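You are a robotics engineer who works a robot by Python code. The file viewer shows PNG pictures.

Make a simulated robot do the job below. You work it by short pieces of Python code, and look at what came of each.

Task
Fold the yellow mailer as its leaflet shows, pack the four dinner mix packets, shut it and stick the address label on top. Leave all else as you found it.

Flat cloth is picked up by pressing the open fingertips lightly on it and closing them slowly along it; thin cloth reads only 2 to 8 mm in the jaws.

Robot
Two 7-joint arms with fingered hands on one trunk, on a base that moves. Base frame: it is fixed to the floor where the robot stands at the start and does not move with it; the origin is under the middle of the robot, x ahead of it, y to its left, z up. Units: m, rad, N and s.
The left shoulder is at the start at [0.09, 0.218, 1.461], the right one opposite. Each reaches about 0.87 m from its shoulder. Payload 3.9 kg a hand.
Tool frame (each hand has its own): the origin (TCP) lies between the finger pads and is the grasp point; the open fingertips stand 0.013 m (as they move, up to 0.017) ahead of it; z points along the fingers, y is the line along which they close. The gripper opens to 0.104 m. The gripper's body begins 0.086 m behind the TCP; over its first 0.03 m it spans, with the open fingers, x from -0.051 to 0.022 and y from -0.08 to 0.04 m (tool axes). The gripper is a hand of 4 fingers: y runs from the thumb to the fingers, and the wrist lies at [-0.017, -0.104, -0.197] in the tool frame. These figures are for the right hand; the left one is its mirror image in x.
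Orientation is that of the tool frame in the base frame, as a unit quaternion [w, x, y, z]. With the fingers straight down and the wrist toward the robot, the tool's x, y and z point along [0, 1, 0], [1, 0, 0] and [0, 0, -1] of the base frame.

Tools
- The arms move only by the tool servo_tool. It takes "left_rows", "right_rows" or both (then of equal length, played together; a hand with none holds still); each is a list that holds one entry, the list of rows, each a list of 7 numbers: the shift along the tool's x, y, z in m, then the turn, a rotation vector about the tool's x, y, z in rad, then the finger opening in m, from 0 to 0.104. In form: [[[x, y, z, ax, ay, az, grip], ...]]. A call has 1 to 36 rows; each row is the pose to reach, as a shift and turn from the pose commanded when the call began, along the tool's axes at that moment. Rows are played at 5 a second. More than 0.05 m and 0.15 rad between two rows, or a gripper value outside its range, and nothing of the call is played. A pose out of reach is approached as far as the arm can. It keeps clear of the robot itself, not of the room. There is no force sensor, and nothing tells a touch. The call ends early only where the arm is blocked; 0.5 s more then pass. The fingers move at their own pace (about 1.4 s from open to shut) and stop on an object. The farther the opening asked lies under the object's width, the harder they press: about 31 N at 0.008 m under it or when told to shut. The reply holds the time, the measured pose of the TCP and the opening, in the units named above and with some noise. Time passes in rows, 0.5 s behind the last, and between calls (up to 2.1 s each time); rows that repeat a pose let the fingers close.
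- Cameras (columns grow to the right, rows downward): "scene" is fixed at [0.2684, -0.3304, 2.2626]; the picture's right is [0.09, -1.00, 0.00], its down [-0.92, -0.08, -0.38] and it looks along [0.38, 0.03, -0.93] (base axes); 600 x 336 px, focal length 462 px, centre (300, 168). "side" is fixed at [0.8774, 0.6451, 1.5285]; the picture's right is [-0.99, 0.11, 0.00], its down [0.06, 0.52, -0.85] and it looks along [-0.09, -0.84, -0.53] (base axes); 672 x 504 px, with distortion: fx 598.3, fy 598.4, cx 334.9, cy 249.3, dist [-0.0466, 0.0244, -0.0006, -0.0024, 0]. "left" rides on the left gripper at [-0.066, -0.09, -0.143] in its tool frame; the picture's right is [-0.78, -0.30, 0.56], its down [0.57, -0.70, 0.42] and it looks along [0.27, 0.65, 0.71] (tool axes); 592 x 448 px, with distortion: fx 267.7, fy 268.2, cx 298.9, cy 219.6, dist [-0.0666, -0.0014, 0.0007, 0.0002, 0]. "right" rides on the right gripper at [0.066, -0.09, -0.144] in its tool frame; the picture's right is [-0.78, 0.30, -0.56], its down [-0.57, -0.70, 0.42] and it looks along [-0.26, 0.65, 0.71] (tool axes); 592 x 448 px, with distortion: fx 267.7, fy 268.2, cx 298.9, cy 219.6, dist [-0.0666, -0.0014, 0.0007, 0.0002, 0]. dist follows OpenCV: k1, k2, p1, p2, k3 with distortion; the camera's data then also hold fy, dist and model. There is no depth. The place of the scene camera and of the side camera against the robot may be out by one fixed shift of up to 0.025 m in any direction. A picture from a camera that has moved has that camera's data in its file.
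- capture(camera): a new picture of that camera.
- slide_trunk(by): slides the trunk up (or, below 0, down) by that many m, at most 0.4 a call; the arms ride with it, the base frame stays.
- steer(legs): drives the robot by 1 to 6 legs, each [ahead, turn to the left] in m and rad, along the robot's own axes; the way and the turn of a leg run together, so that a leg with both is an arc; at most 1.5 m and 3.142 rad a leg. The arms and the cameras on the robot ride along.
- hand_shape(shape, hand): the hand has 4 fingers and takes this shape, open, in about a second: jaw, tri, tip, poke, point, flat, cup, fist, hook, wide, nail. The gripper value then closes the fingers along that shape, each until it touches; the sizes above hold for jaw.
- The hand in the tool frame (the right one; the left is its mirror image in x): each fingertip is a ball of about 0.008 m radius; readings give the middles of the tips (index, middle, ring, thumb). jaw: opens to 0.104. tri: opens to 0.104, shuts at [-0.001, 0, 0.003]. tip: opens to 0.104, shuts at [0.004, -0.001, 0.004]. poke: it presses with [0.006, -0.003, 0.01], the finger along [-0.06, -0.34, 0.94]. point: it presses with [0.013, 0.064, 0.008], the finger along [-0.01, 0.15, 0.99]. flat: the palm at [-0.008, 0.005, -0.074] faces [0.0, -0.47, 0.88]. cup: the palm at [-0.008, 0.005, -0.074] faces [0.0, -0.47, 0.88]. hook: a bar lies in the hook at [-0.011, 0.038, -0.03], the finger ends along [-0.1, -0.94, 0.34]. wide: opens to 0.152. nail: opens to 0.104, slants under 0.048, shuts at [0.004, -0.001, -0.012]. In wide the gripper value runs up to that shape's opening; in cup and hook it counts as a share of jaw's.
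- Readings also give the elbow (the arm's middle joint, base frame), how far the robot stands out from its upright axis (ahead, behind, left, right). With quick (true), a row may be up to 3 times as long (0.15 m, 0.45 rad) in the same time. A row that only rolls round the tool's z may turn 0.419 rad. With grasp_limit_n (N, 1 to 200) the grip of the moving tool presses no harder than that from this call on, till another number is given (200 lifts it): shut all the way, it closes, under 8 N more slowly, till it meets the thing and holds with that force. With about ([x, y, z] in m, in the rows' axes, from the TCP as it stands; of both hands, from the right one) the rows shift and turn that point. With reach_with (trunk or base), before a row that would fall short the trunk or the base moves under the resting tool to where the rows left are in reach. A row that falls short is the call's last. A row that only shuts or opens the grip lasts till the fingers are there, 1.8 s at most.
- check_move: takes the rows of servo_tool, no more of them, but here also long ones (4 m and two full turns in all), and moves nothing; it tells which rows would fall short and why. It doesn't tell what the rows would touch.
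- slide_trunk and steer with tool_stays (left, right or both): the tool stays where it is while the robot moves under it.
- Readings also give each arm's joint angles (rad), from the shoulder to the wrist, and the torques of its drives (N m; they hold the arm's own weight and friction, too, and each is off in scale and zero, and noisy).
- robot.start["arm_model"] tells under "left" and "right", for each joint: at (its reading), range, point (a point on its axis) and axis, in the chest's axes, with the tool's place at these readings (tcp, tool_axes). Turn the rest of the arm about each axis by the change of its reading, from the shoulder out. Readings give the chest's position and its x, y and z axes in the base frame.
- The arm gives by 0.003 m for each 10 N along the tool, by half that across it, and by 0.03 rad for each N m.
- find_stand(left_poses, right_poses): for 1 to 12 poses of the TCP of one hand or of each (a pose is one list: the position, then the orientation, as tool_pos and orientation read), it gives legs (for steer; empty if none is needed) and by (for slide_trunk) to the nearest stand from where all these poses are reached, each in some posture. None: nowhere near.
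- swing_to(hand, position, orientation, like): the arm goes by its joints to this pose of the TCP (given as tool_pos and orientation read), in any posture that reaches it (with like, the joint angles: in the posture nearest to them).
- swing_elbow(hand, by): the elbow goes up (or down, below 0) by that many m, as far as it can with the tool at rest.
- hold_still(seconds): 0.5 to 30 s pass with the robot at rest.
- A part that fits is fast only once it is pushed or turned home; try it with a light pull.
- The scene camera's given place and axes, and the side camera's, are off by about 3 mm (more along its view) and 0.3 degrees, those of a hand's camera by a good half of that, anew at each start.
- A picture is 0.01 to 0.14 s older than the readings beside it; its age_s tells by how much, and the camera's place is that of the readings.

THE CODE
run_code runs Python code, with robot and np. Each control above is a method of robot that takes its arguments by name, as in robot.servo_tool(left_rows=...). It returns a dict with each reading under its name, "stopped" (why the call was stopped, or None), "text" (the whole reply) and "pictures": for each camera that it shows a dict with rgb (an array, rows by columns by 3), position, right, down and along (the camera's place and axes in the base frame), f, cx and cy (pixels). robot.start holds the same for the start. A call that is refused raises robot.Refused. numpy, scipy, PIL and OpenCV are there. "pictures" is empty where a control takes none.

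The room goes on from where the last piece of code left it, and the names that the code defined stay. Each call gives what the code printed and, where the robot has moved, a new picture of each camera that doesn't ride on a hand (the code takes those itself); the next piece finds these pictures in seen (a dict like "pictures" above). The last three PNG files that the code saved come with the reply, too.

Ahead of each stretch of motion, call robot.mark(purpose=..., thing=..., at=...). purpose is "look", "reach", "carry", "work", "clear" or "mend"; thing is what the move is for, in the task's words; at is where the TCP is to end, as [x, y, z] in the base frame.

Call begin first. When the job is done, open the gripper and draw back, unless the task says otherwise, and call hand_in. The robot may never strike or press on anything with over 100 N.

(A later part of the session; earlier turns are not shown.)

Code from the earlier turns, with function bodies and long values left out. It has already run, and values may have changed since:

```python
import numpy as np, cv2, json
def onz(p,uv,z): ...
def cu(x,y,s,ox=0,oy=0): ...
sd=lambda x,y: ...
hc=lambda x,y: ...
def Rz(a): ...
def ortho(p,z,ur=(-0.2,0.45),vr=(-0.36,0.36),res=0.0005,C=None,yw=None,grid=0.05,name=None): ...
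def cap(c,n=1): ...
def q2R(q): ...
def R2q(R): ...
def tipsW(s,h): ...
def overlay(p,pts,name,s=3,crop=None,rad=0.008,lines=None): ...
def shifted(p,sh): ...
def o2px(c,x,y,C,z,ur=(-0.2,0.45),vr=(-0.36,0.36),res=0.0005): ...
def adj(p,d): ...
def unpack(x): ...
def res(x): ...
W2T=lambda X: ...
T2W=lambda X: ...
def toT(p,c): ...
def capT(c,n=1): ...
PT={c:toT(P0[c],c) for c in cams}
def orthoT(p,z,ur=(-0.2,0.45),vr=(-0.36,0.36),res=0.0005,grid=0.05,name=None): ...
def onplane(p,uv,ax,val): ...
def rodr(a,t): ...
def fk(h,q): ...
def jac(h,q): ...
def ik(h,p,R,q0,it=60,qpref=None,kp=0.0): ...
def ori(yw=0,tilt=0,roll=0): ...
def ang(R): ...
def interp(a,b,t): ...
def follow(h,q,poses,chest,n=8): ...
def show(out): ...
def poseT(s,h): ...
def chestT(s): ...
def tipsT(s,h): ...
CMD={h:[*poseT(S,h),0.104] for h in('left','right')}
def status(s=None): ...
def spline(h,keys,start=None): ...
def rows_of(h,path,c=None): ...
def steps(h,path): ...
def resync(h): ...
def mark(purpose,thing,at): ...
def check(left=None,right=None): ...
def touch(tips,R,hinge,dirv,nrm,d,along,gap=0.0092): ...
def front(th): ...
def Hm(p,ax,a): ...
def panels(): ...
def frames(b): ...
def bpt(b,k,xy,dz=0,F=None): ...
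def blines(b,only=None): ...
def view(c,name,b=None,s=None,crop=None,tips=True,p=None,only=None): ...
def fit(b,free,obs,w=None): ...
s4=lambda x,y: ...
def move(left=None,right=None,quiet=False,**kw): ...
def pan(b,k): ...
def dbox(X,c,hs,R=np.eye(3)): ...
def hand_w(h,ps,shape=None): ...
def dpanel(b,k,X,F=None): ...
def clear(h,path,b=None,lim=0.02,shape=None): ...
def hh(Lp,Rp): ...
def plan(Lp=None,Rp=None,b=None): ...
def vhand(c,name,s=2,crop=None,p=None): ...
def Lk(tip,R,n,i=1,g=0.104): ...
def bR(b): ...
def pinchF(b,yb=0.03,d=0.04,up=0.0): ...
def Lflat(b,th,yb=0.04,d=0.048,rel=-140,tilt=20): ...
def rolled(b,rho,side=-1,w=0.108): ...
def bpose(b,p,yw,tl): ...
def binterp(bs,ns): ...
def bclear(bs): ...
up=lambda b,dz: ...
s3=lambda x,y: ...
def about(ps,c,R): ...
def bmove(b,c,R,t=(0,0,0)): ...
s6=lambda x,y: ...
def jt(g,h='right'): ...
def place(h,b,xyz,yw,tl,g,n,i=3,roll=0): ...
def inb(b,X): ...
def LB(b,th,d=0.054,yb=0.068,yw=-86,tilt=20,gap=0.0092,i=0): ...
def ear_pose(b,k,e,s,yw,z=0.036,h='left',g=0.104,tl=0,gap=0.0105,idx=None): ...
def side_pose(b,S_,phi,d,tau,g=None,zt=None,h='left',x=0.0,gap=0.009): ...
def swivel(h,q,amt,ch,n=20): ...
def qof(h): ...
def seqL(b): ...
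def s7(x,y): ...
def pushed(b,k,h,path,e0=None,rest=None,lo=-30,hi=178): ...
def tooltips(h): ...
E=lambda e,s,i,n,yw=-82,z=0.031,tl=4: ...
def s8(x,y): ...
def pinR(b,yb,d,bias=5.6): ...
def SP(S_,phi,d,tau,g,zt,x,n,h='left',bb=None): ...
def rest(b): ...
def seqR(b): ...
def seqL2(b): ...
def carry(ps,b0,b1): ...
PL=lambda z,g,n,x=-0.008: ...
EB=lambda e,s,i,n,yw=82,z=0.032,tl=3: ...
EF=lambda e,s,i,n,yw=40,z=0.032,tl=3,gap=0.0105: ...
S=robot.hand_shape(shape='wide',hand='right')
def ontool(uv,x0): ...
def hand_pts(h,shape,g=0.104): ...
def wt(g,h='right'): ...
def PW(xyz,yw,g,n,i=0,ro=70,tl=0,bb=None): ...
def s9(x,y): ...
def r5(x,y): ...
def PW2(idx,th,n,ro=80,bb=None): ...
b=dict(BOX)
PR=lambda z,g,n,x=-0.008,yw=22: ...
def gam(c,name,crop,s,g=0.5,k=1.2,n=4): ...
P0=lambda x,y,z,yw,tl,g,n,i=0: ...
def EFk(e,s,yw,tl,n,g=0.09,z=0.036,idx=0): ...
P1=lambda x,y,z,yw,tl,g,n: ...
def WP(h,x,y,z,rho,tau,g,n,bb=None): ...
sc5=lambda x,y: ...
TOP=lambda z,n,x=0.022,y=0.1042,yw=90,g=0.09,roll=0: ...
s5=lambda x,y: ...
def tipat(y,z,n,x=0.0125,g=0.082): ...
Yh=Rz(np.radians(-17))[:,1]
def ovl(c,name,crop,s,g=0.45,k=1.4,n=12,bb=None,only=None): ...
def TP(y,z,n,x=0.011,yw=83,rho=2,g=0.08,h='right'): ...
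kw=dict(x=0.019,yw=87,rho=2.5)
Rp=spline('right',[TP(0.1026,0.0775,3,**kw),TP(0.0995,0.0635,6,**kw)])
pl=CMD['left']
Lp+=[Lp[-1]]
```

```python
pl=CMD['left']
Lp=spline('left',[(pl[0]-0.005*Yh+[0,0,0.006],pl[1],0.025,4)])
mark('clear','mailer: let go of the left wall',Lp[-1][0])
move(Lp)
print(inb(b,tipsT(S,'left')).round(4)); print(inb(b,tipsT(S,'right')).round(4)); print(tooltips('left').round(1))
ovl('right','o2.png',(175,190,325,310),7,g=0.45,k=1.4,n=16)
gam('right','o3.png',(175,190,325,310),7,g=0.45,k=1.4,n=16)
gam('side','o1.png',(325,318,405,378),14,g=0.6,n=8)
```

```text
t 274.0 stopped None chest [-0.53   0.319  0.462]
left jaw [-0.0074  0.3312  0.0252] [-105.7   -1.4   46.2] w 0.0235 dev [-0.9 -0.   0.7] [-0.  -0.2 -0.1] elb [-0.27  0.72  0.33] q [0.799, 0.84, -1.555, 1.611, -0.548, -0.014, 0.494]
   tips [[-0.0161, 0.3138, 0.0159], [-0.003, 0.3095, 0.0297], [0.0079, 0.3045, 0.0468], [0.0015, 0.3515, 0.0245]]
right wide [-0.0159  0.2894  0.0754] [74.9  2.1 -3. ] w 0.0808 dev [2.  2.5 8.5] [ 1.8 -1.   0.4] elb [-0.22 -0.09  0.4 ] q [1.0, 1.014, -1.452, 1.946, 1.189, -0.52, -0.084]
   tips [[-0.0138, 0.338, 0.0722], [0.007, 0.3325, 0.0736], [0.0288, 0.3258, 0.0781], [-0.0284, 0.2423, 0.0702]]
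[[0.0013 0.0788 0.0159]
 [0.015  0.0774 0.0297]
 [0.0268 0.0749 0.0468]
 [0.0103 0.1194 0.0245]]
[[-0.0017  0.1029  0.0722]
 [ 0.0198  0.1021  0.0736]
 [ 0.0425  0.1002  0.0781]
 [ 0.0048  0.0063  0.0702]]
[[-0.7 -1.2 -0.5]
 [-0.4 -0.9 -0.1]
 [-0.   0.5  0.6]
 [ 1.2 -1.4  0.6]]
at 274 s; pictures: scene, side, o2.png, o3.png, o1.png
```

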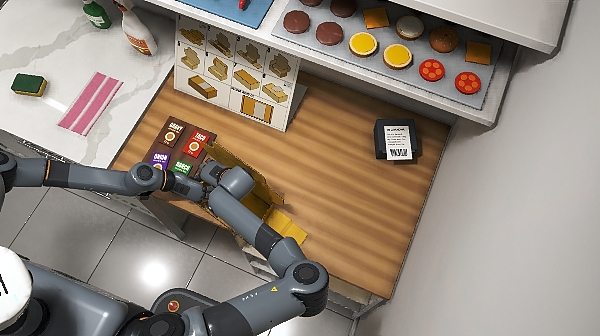

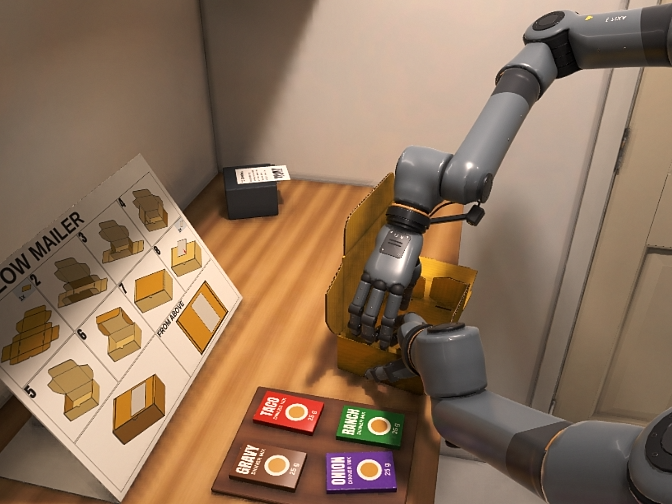

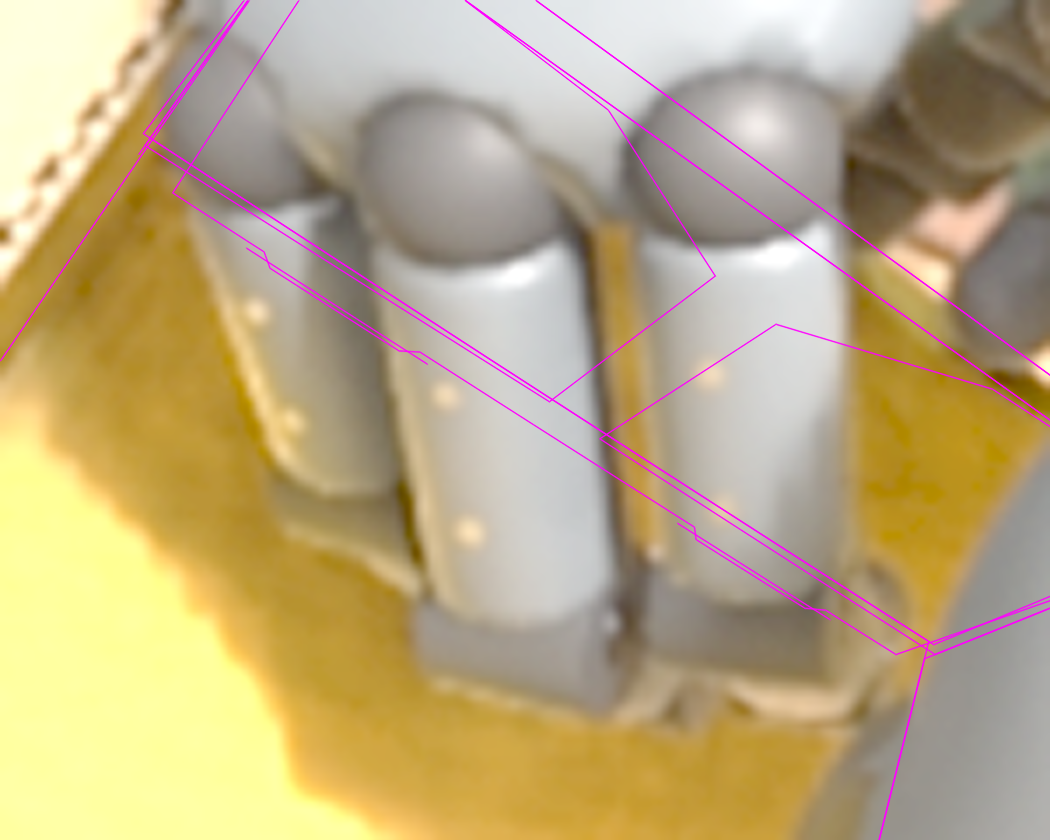

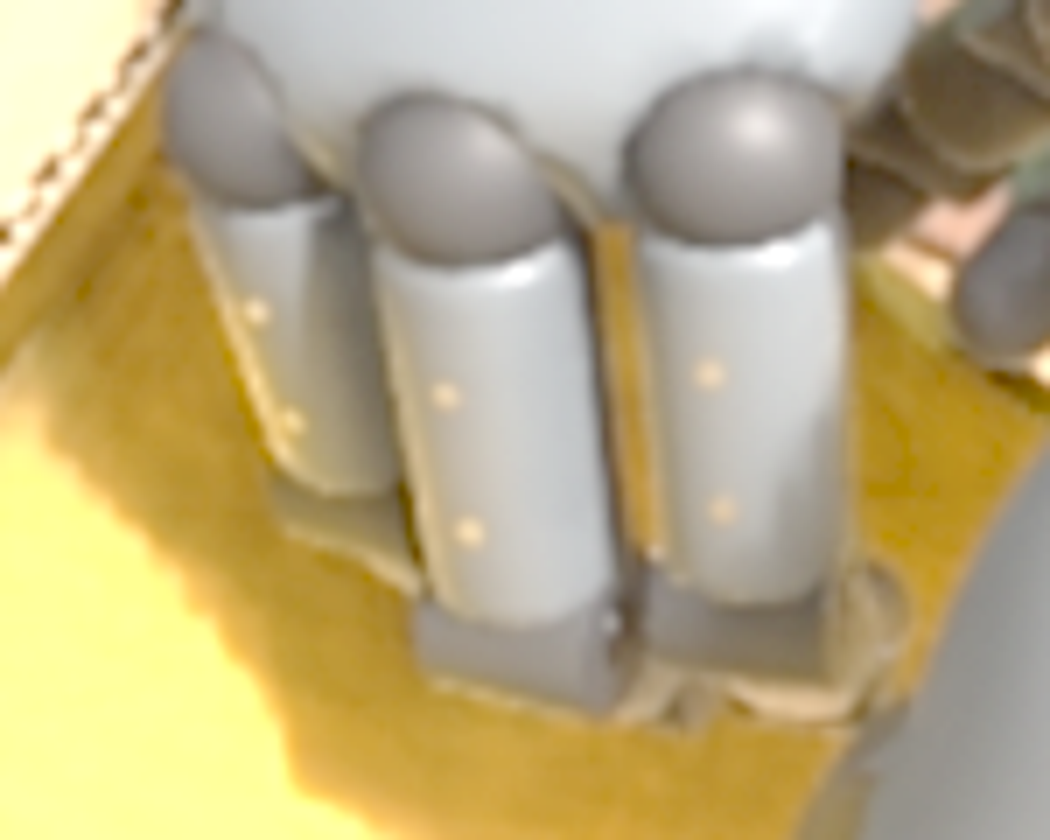

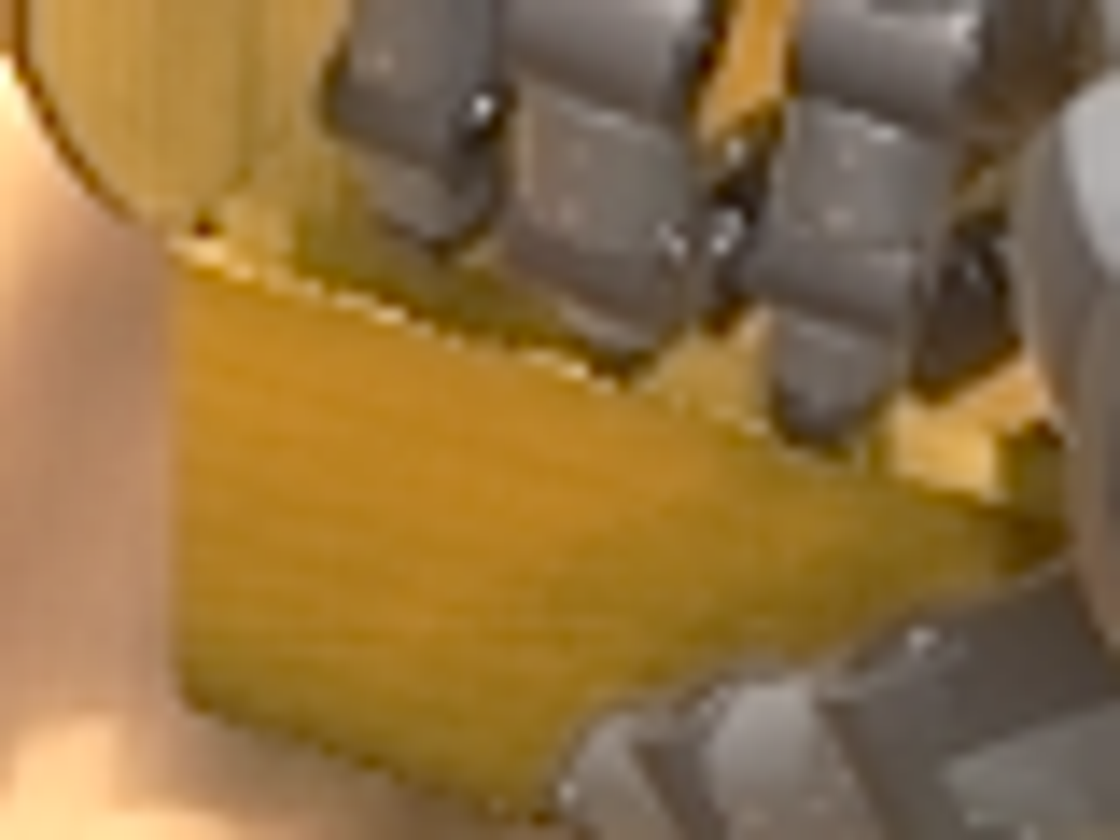

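```python
def enh(c,name,crop,s,n=30,lo=2,hi=70,bb=None,only=None):
    p=capT(c,n); PT[c]=p; q=dict(p); g=p['rgb'].astype(float)[...,0]; sub=g[crop[1]:crop[3],crop[0]:crop[2]]
    a,z=np.percentile(sub,lo),np.percentile(sub,hi); q['rgb']=np.repeat(np.clip((g-a)/(z-a)*255,0,255).astype(np.uint8)[...,None],3,2)
    overlay(q,[],name,s,crop,lines=blines(bb,only) if bb else None)
enh('right','o1.png',(175,205,235,275),14,hi=65)
enh('right','o2.png',(175,205,235,275),14,hi=65,bb=dict(b,rL=80,IL=83,F=85.5))
gam('left','o3.png',(200,130,400,330),5,g=0.45,k=1.5,n=12)
```

```text
at 274 s; pictures: o1.png, o2.png, o3.png
```

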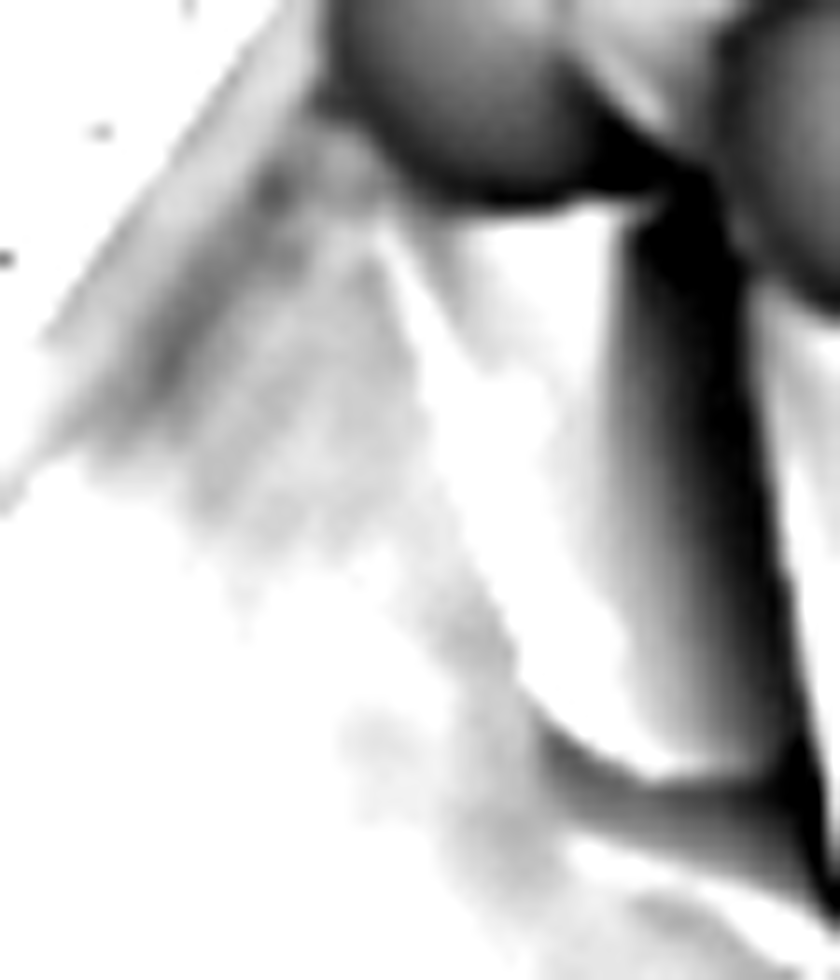

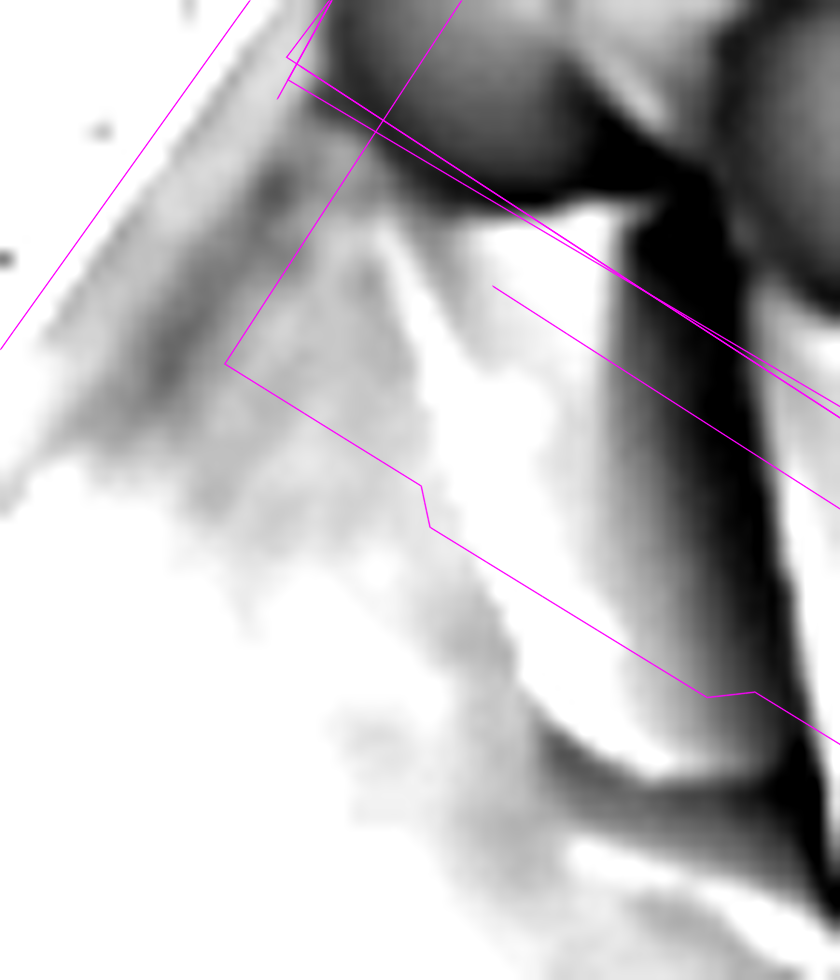

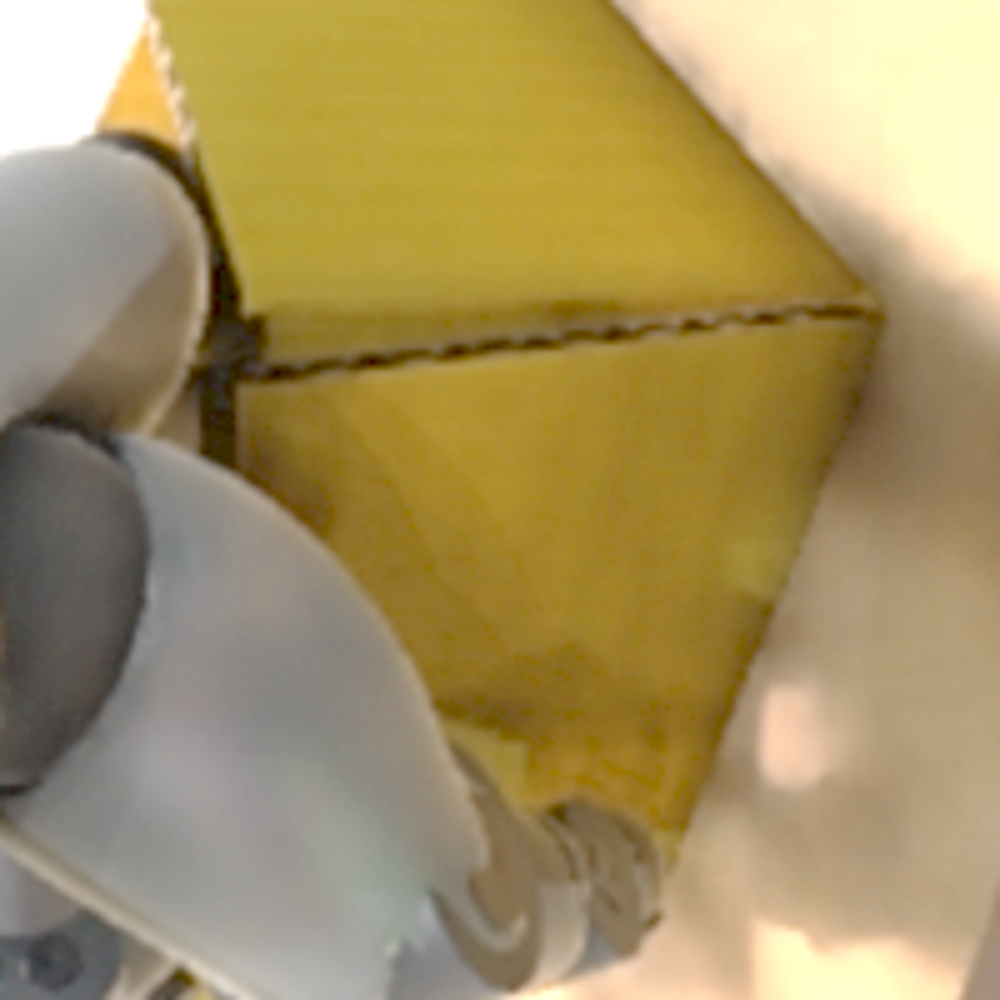

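```python
Rp=spline('right',[TP(0.102,0.076,3,**kw),TP(0.100,0.10,3,**kw)])
mark('clear','mailer: lift off the left wall',Rp[-1][0])
move(None,Rp)
print(inb(b,tipsT(S,'left')).round(4)); print(tooltips('left').round(1))
gam('right','o3.png',(150,170,350,330),5,g=0.5,k=1.3,n=12)
gam('side','o1.png',(325,310,435,400),10,g=0.6,n=8)
gam('left','o2.png',(200,130,400,330),5,g=0.45,k=1.5,n=12)
```

```text
t 276.5 stopped None chest [-0.53   0.318  0.464]
left jaw [-0.0052  0.3298  0.0229] [-105.6   -1.5   46.2] w 0.025 dev [ 1.3 -1.5 -1.6] [ 0.1 -0.2  0. ] elb [-0.27  0.72  0.33] q [0.799, 0.841, -1.553, 1.611, -0.548, -0.014, 0.494]
   tips [[-0.0142, 0.3115, 0.0128], [-0.0008, 0.308, 0.0273], [0.0105, 0.3024, 0.0441], [0.0022, 0.3493, 0.0214]]
right wide [-0.0188  0.2861  0.1037] [74.4  0.1 -2.4] w 0.0809 dev [-1.  -1.3  0.3] [ 0.   0.1 -0.1] elb [-0.22 -0.09  0.42] q [1.042, 1.056, -1.426, 2.007, 1.227, -0.597, -0.056]
   tips [[-0.0163, 0.3345, 0.099], [0.0044, 0.3289, 0.1002], [0.0262, 0.3221, 0.1044], [-0.0318, 0.239, 0.1002]]
[[0.0037 0.077  0.0128]
 [0.0175 0.0765 0.0273]
 [0.0298 0.0734 0.0441]
 [0.0115 0.1174 0.0214]]
[[-1.3 -0.3 -0. ]
 [-0.4 -0.9 -0.1]
 [ 0.1  1.1  1.2]
 [-0.1 -0.3  0.3]]
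at 276 s; pictures: scene, side, o3.png, o1.png, o2.png
```

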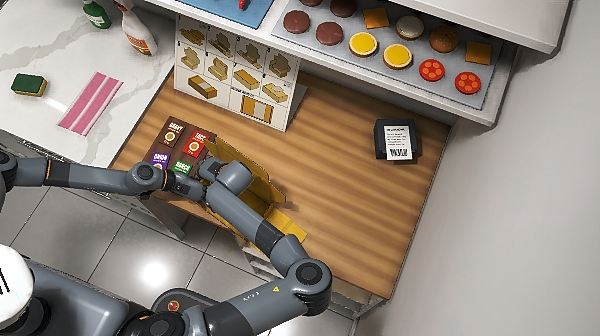

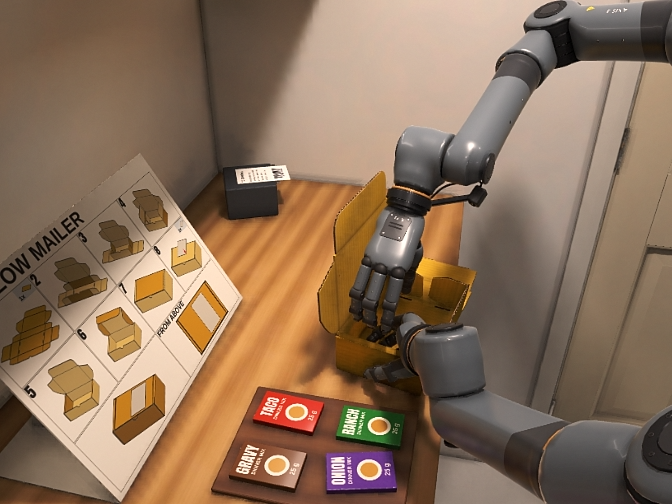

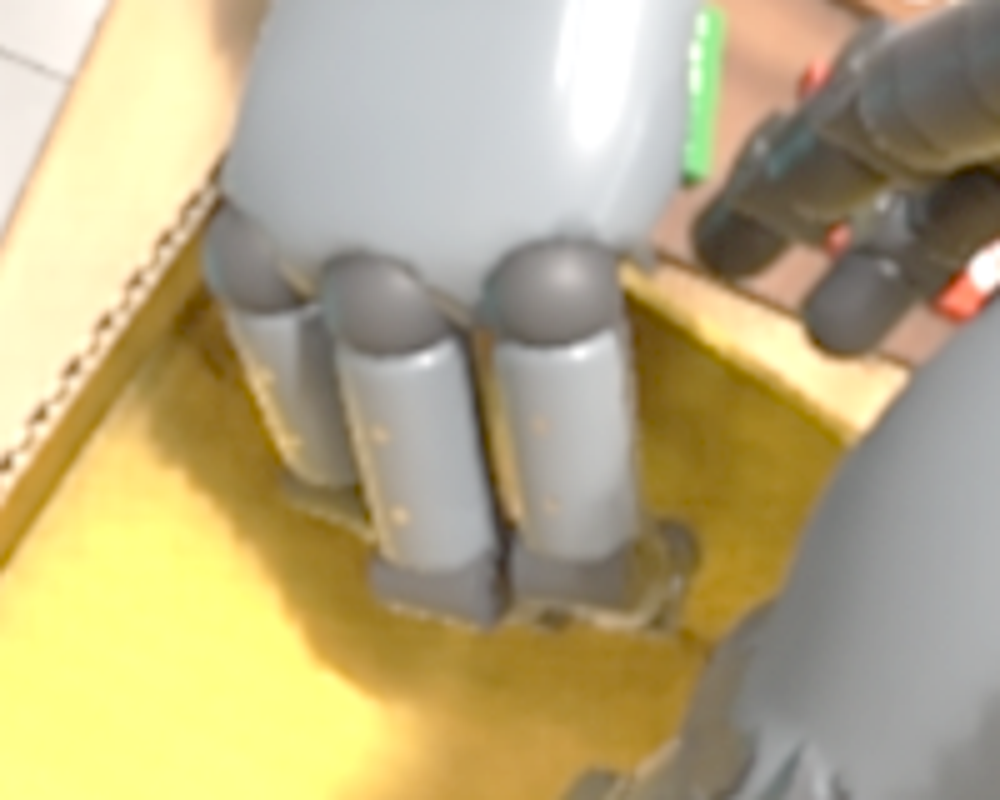

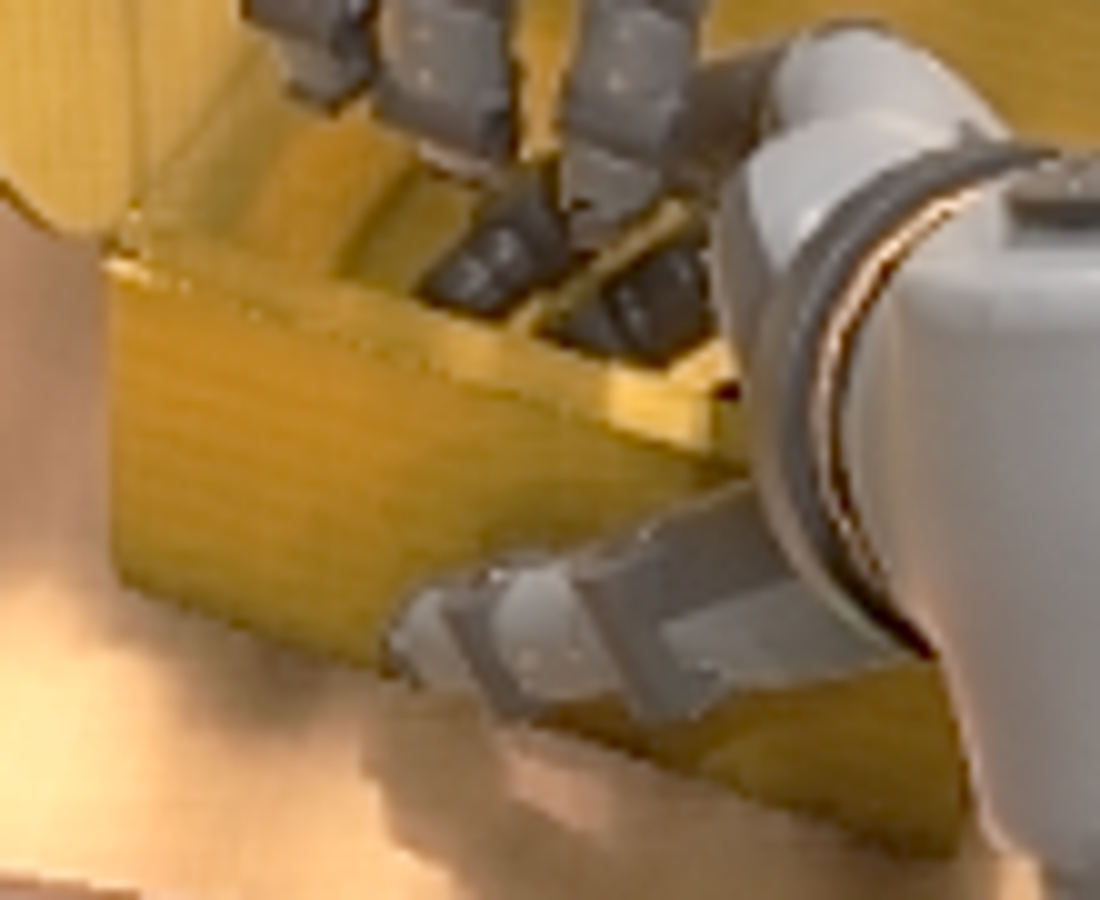

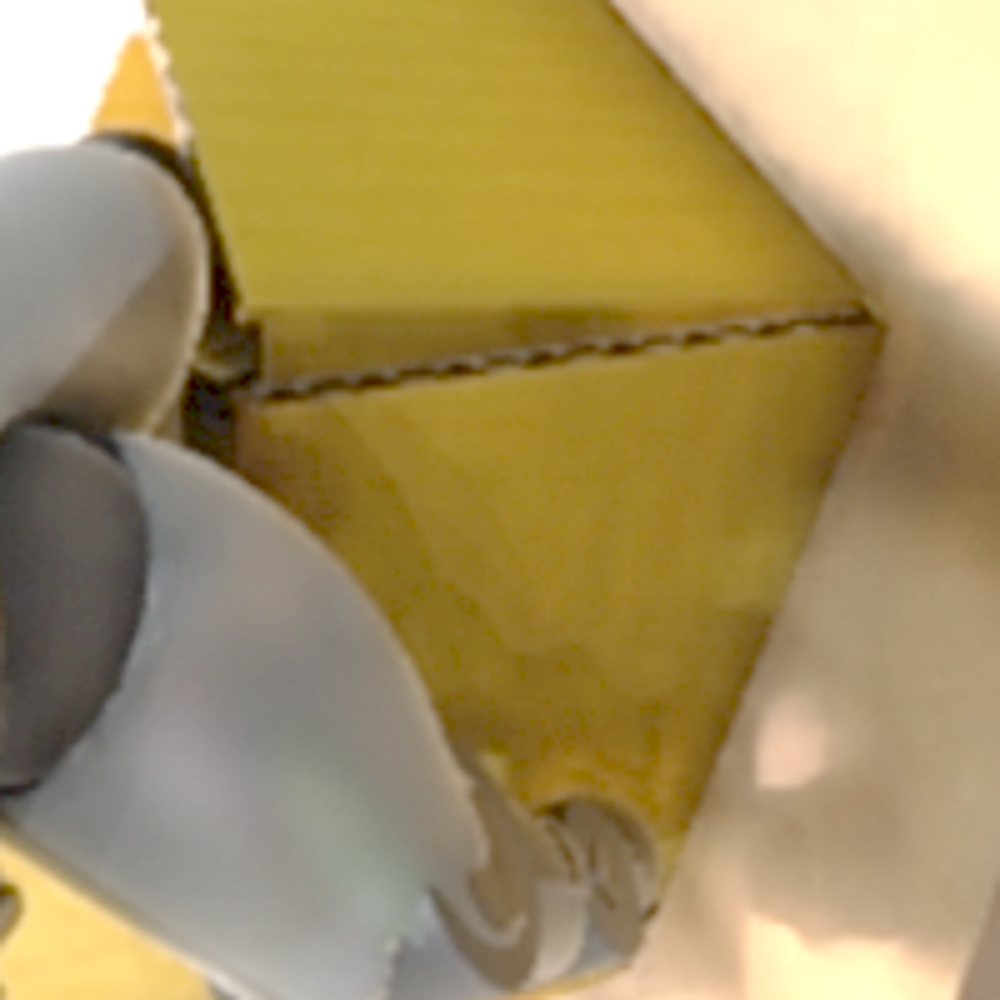

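```python
p=PT['right']
for uv in ((190,338),(228,375),(685,632),(710,648)): print(uv,inb(b,onz(p,cu(*uv,5,150,170),0.005)).round(4))
enh('right','o1.png',(170,205,310,320),8,hi=60)
ovl('right','o2.png',(170,205,310,320),8,bb=dict(b,rL=70,IL=93,F=84,B=85))
view('side','o3.png',b,4,(300,160,520,440),tips=False)
```

```text
(190, 338) [-0.0572  0.0859  0.005 ]
(228, 375) [-0.0478  0.0834  0.005 ]
(685, 632) [0.0607 0.0852 0.005 ]
(710, 648) [0.0677 0.0848 0.005 ]
at 276 s; pictures: o1.png, o2.png, o3.png
```

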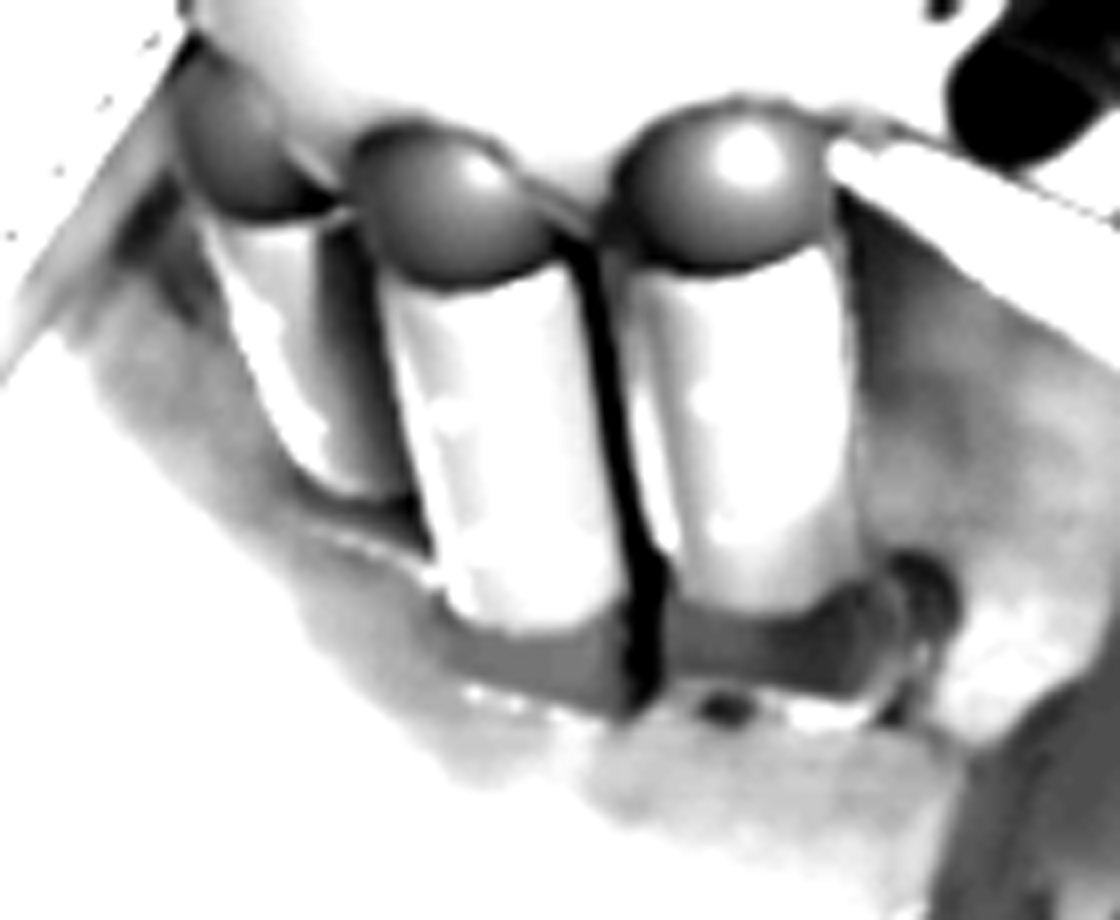

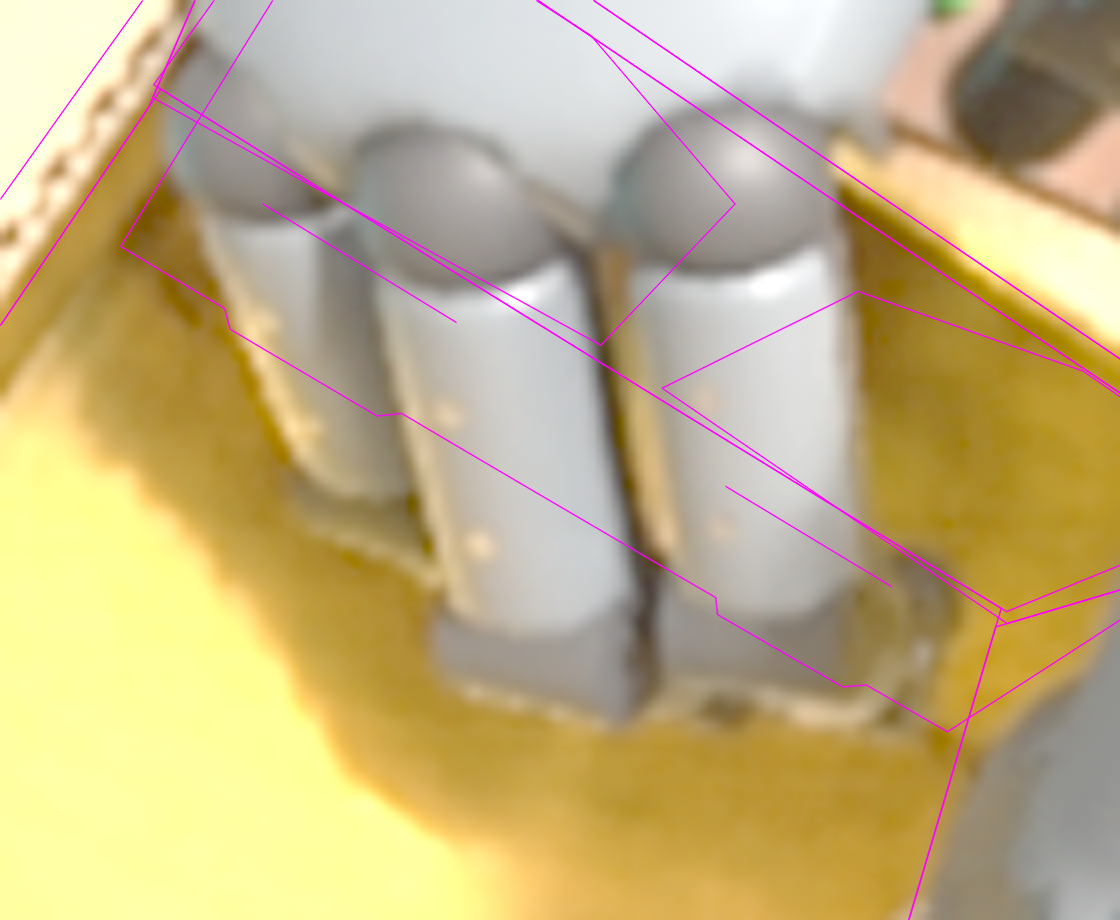

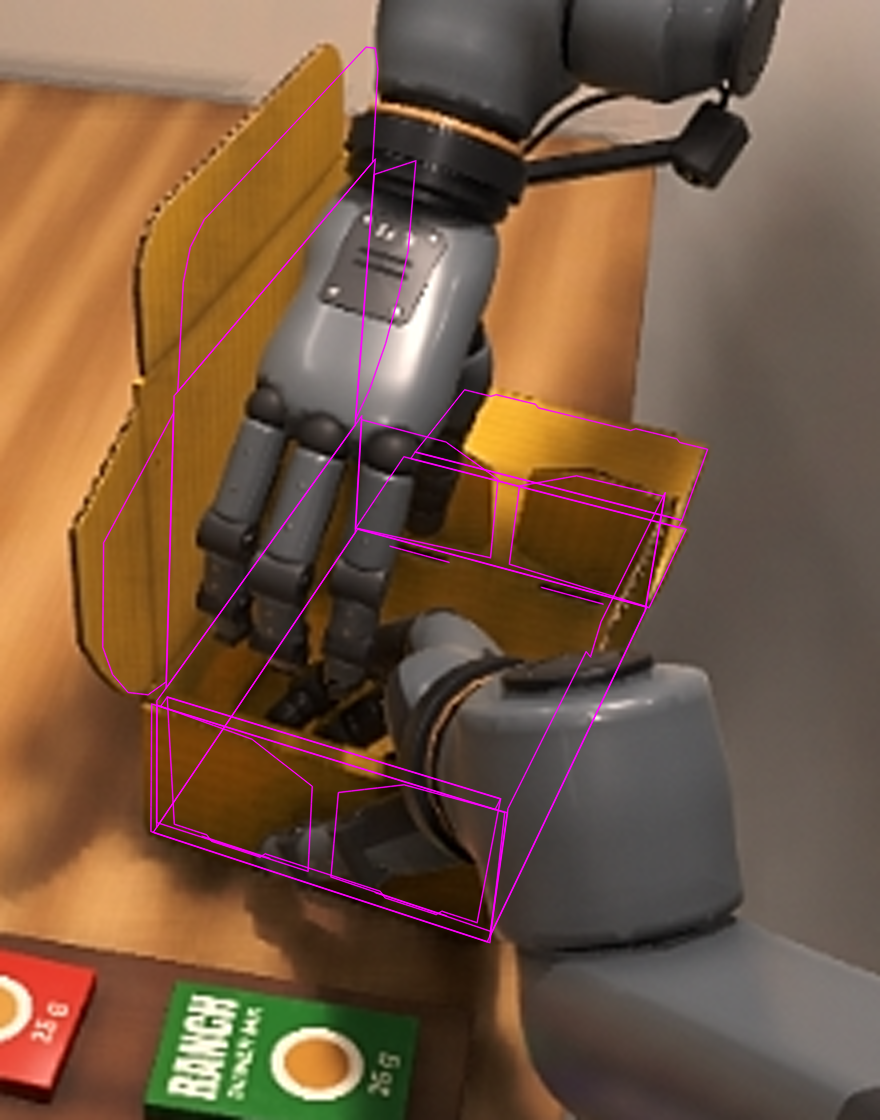

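```python
pl=CMD['left']
tgt=pl[0]+0.0075*Yh; tgt[2]=0.027
Lp=spline('left',[(pl[0]+0.003*Yh+[0,0,0.002],pl[1],0.018,2),(tgt,pl[1],0.002,4)])
Rp=spline('right',[TP(0.05,0.118,3,x=0.016,yw=88,rho=4),WP('right',0.016,0.06,0.118,9,0,0.058,3),WP('right',0.018,0.107,0.088,15,0,0.045,3)])
plan(Lp,Rp,dict(b,B=85,F=84))
mark('mend','mailer: close the left wall again and reach for the back right ear',Rp[-1][0])
move(Lp,Rp)
print(inb(b,tipsT(S,'left')).round(4))
b.update(B=84.5,F=83.5,eFR=84,eBR=84)
view('side','o2.png',b,5,(300,230,520,440),tips=False)
view('left','o1.png',b,2,tips=False)
view('right','o3.png',b,2)
```

```text
left n 9 steps [0.002 0.   ]
  err 0.000 ymin 0.42 marg 0.90
  q [ 0.8   0.86 -1.55  1.61 -0.55  0.    0.49] err 0.000 elb [-0.27  0.73  0.33] wr [-0.1   0.47  0.18] ymin 0.43 marg 0.90 j4
right n 9 steps [0.023 0.043]
  err 0.000 ymin -0.17 marg 0.32
  q [ 0.87  1.49 -1.47  2.19  1.18 -0.34 -0.39] err 0.000 elb [-0.32 -0.17  0.47] wr [-0.1   0.03  0.28] ymin -0.17 marg 0.33 j4
every row is in reach
left 
  left near: table 8mm(itip@0), base 5mm(itip@0), F 2mm(imcp@0), eFL 4mm(itip@5), eBL -1mm(itip@5), SL -3mm(ttip@5), rL 3mm(palm@0), IL -4mm(itip@5)
  right near: lid 16mm(rtip@7)
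  hand-hand (np.float64(0.004), 'rmcp', 'itip', 1)
t 279.4 stopped None chest [-0.528  0.318  0.463]
left jaw [-0.0039  0.3375  0.028 ] [-105.7   -1.4   46.1] w 0.0104 dev [ 0.5 -0.9  1. ] [-0.  -0.1 -0.2] elb [-0.27  0.73  0.34] q [0.805, 0.864, -1.552, 1.623, -0.545, -0.002, 0.496]
   tips [[-0.0108, 0.3285, 0.0201], [0.0021, 0.3234, 0.0344], [0.0131, 0.3212, 0.0492], [-0.0008, 0.3462, 0.0272]]
right wide [-0.0411  0.1283  0.089 ] [ 77.6   0.  -14.9] w 0.0455 dev [-1.1 -0.5  1. ] [0.  0.1 0.1] elb [-0.32 -0.17  0.47] q [0.878, 1.503, -1.471, 2.199, 1.189, -0.337, -0.396]
   tips [[-0.0432, 0.1588, 0.0827], [-0.0229, 0.1561, 0.0881], [-0.0036, 0.15, 0.0967], [-0.0478, 0.0965, 0.0861]]
[[0.0033 0.0943 0.0201]
 [0.017  0.0921 0.0344]
 [0.0282 0.0923 0.0492]
 [0.0092 0.1138 0.0272]]
at 279 s; pictures: scene, side, o2.png, o1.png, o3.png
```

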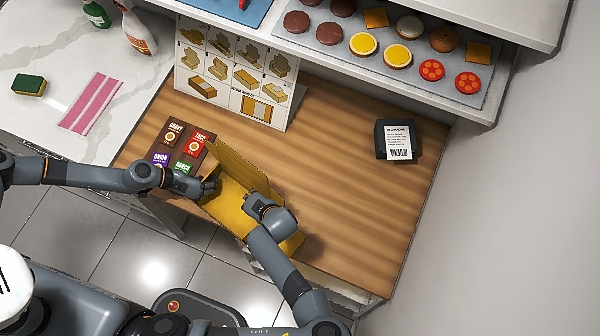

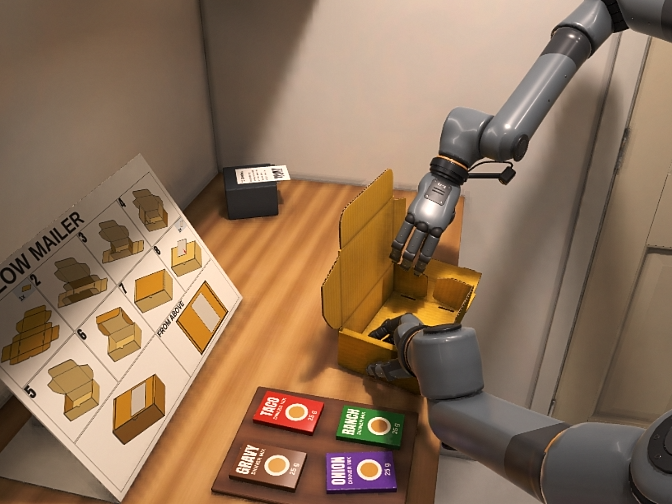

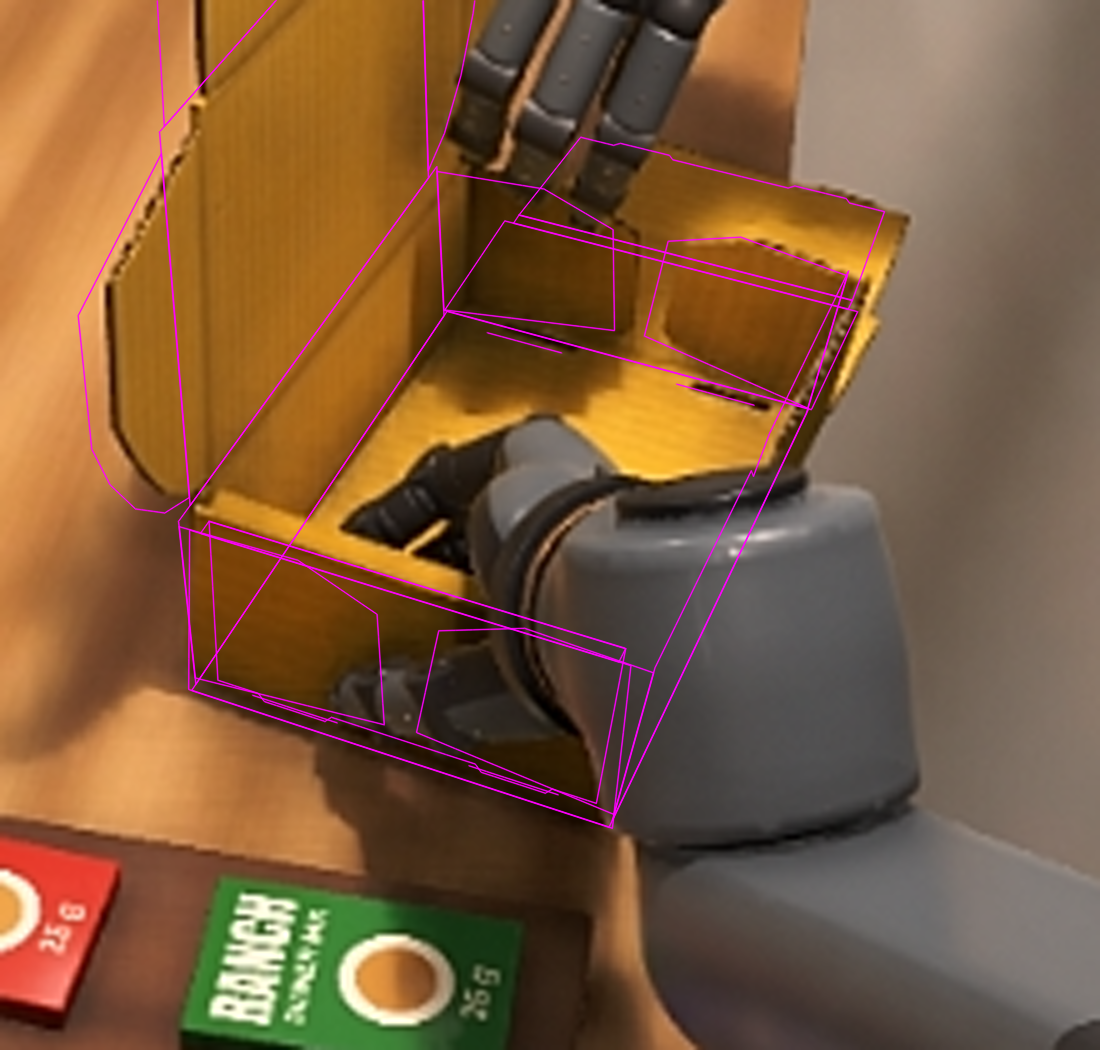

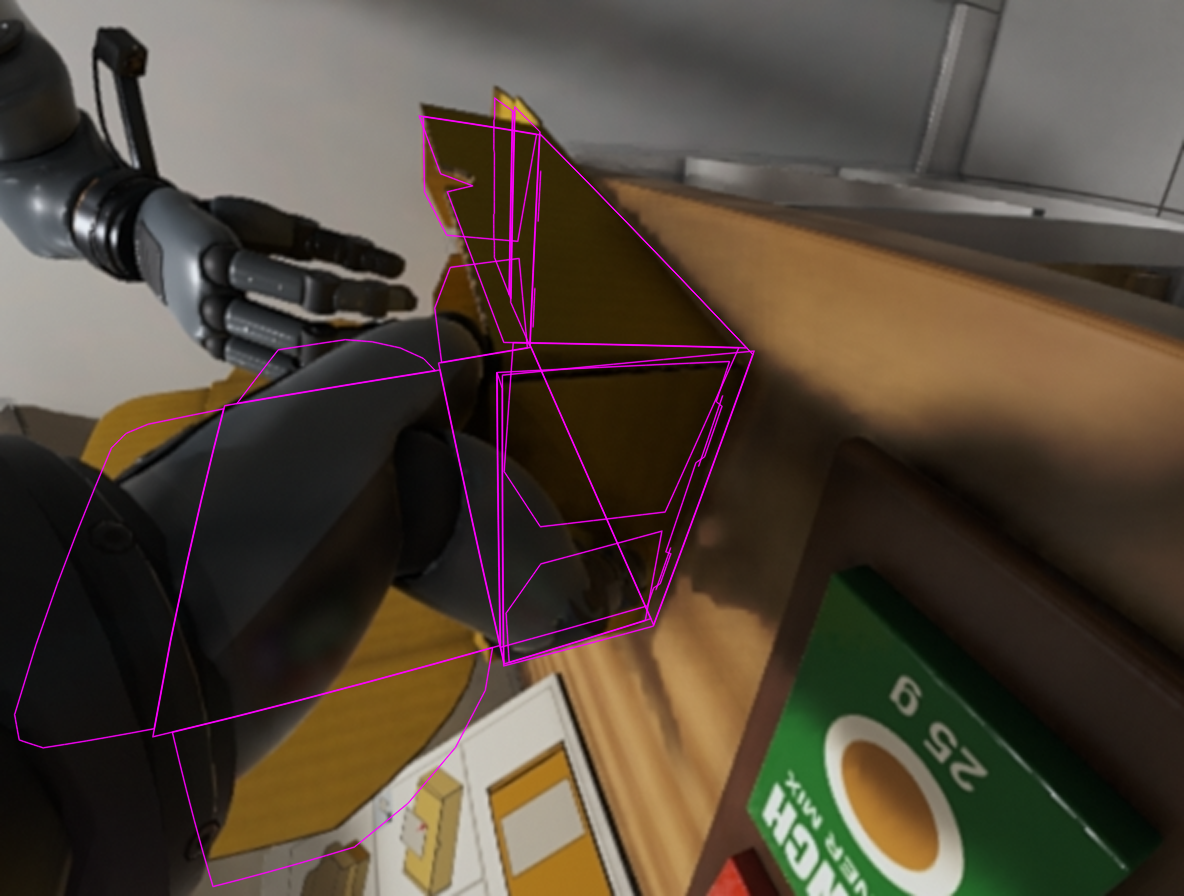

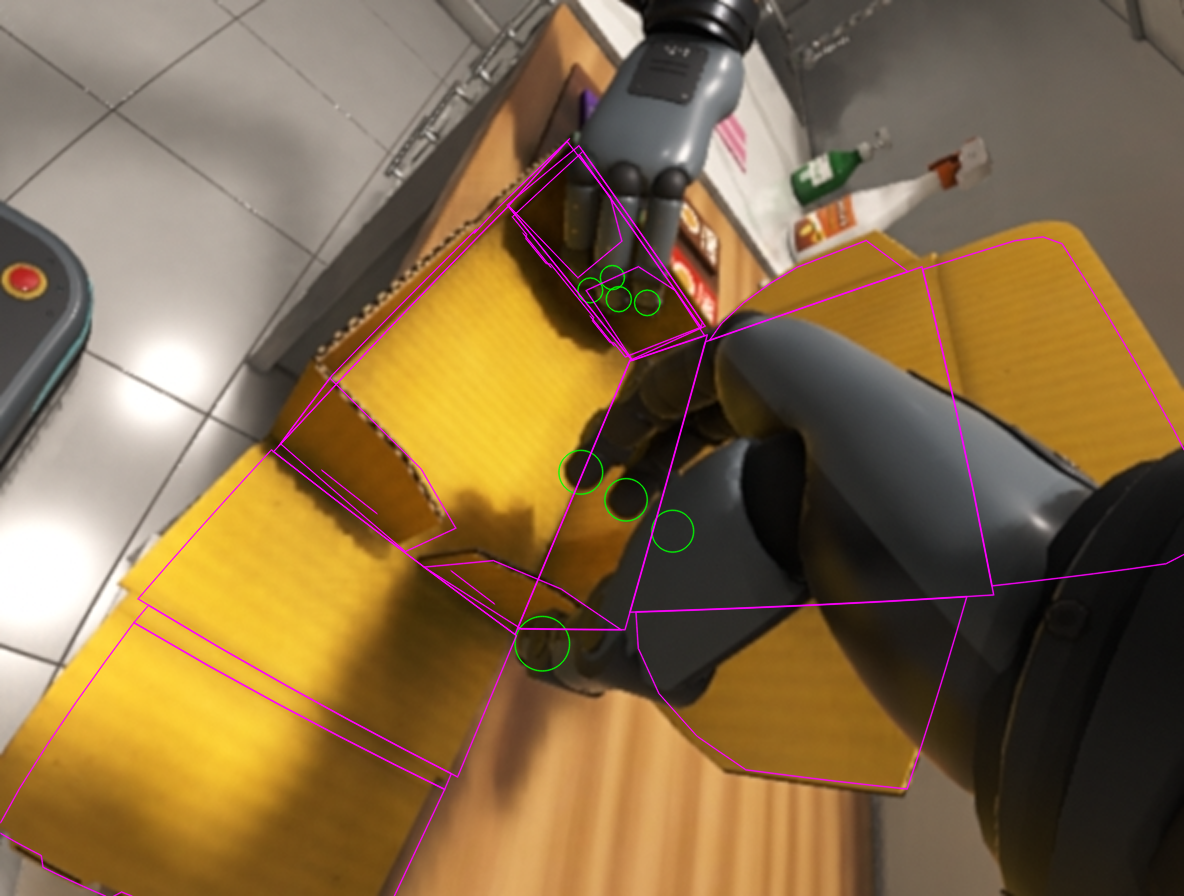

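```python
fit(b,['x','y','z','yaw','pitch','roll','F','B','eFR','eBR'],[('right','SR',(-0.0675,-0.171),hc(122,585)),('right','SR',(0.0675,-0.171),hc(447,778)),('right','F',(-0.129,-0.105),hc(320,360)),('right','base',(-0.0675,-0.108),hc(265,442)),('right','eFR',(-0.111,-0.167),hc(445,515)),('right','eBR',(0.111,-0.167),hc(480,552)),('right','wR',(0.232,-0.151),hc(905,795)),('side','base',(0.0675,0.109),s5(197,675)),('side','IR',(-0.0605,-0.2385),s5(910,216)),('side','wL',(0.232,0.151),s5(108,283)),('left','F',(-0.129,-0.105),hc(422,105)),('left','base',(-0.0675,-0.108),hc(538,122)),('left','base',(-0.0675,0.109),hc(748,350)),('left','wL',(0.232,0.151),hc(208,858))])
print([inb(b,bpt(b,'base',(x,y))).round(4) for x,y in ((-0.066,0.108),(0.066,0.108),(-0.066,-0.108),(0.066,-0.108))])
print(inb(b,tipsT(S,'left')).round(4))
view('right','o3.png',b,2)
```

```text
{'x': -0.0372, 'y': 0.2364, 'z': 0.0041, 'yaw': -13.7, 'pitch': -0.4, 'roll': 0.4, 'F': 83.6, 'B': 85.3, 'eFR': 86.1, 'eBR': 84.9} res [1.2 1.  0.8 2.1 1.5 0.6 0.6 1.1 1.3 3.  3.  0.3 1.3 7.5]
[array([-0.066 ,  0.108 ,  0.0043]), array([0.066 , 0.108 , 0.0053]), array([-0.066 , -0.108 ,  0.0029]), array([ 0.066 , -0.108 ,  0.0039])]
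[[0.0039 0.0958 0.0201]
 [0.0176 0.0939 0.0344]
 [0.0288 0.0943 0.0492]
 [0.0093 0.1153 0.0272]]
at 279 s; pictures: o3.png
```

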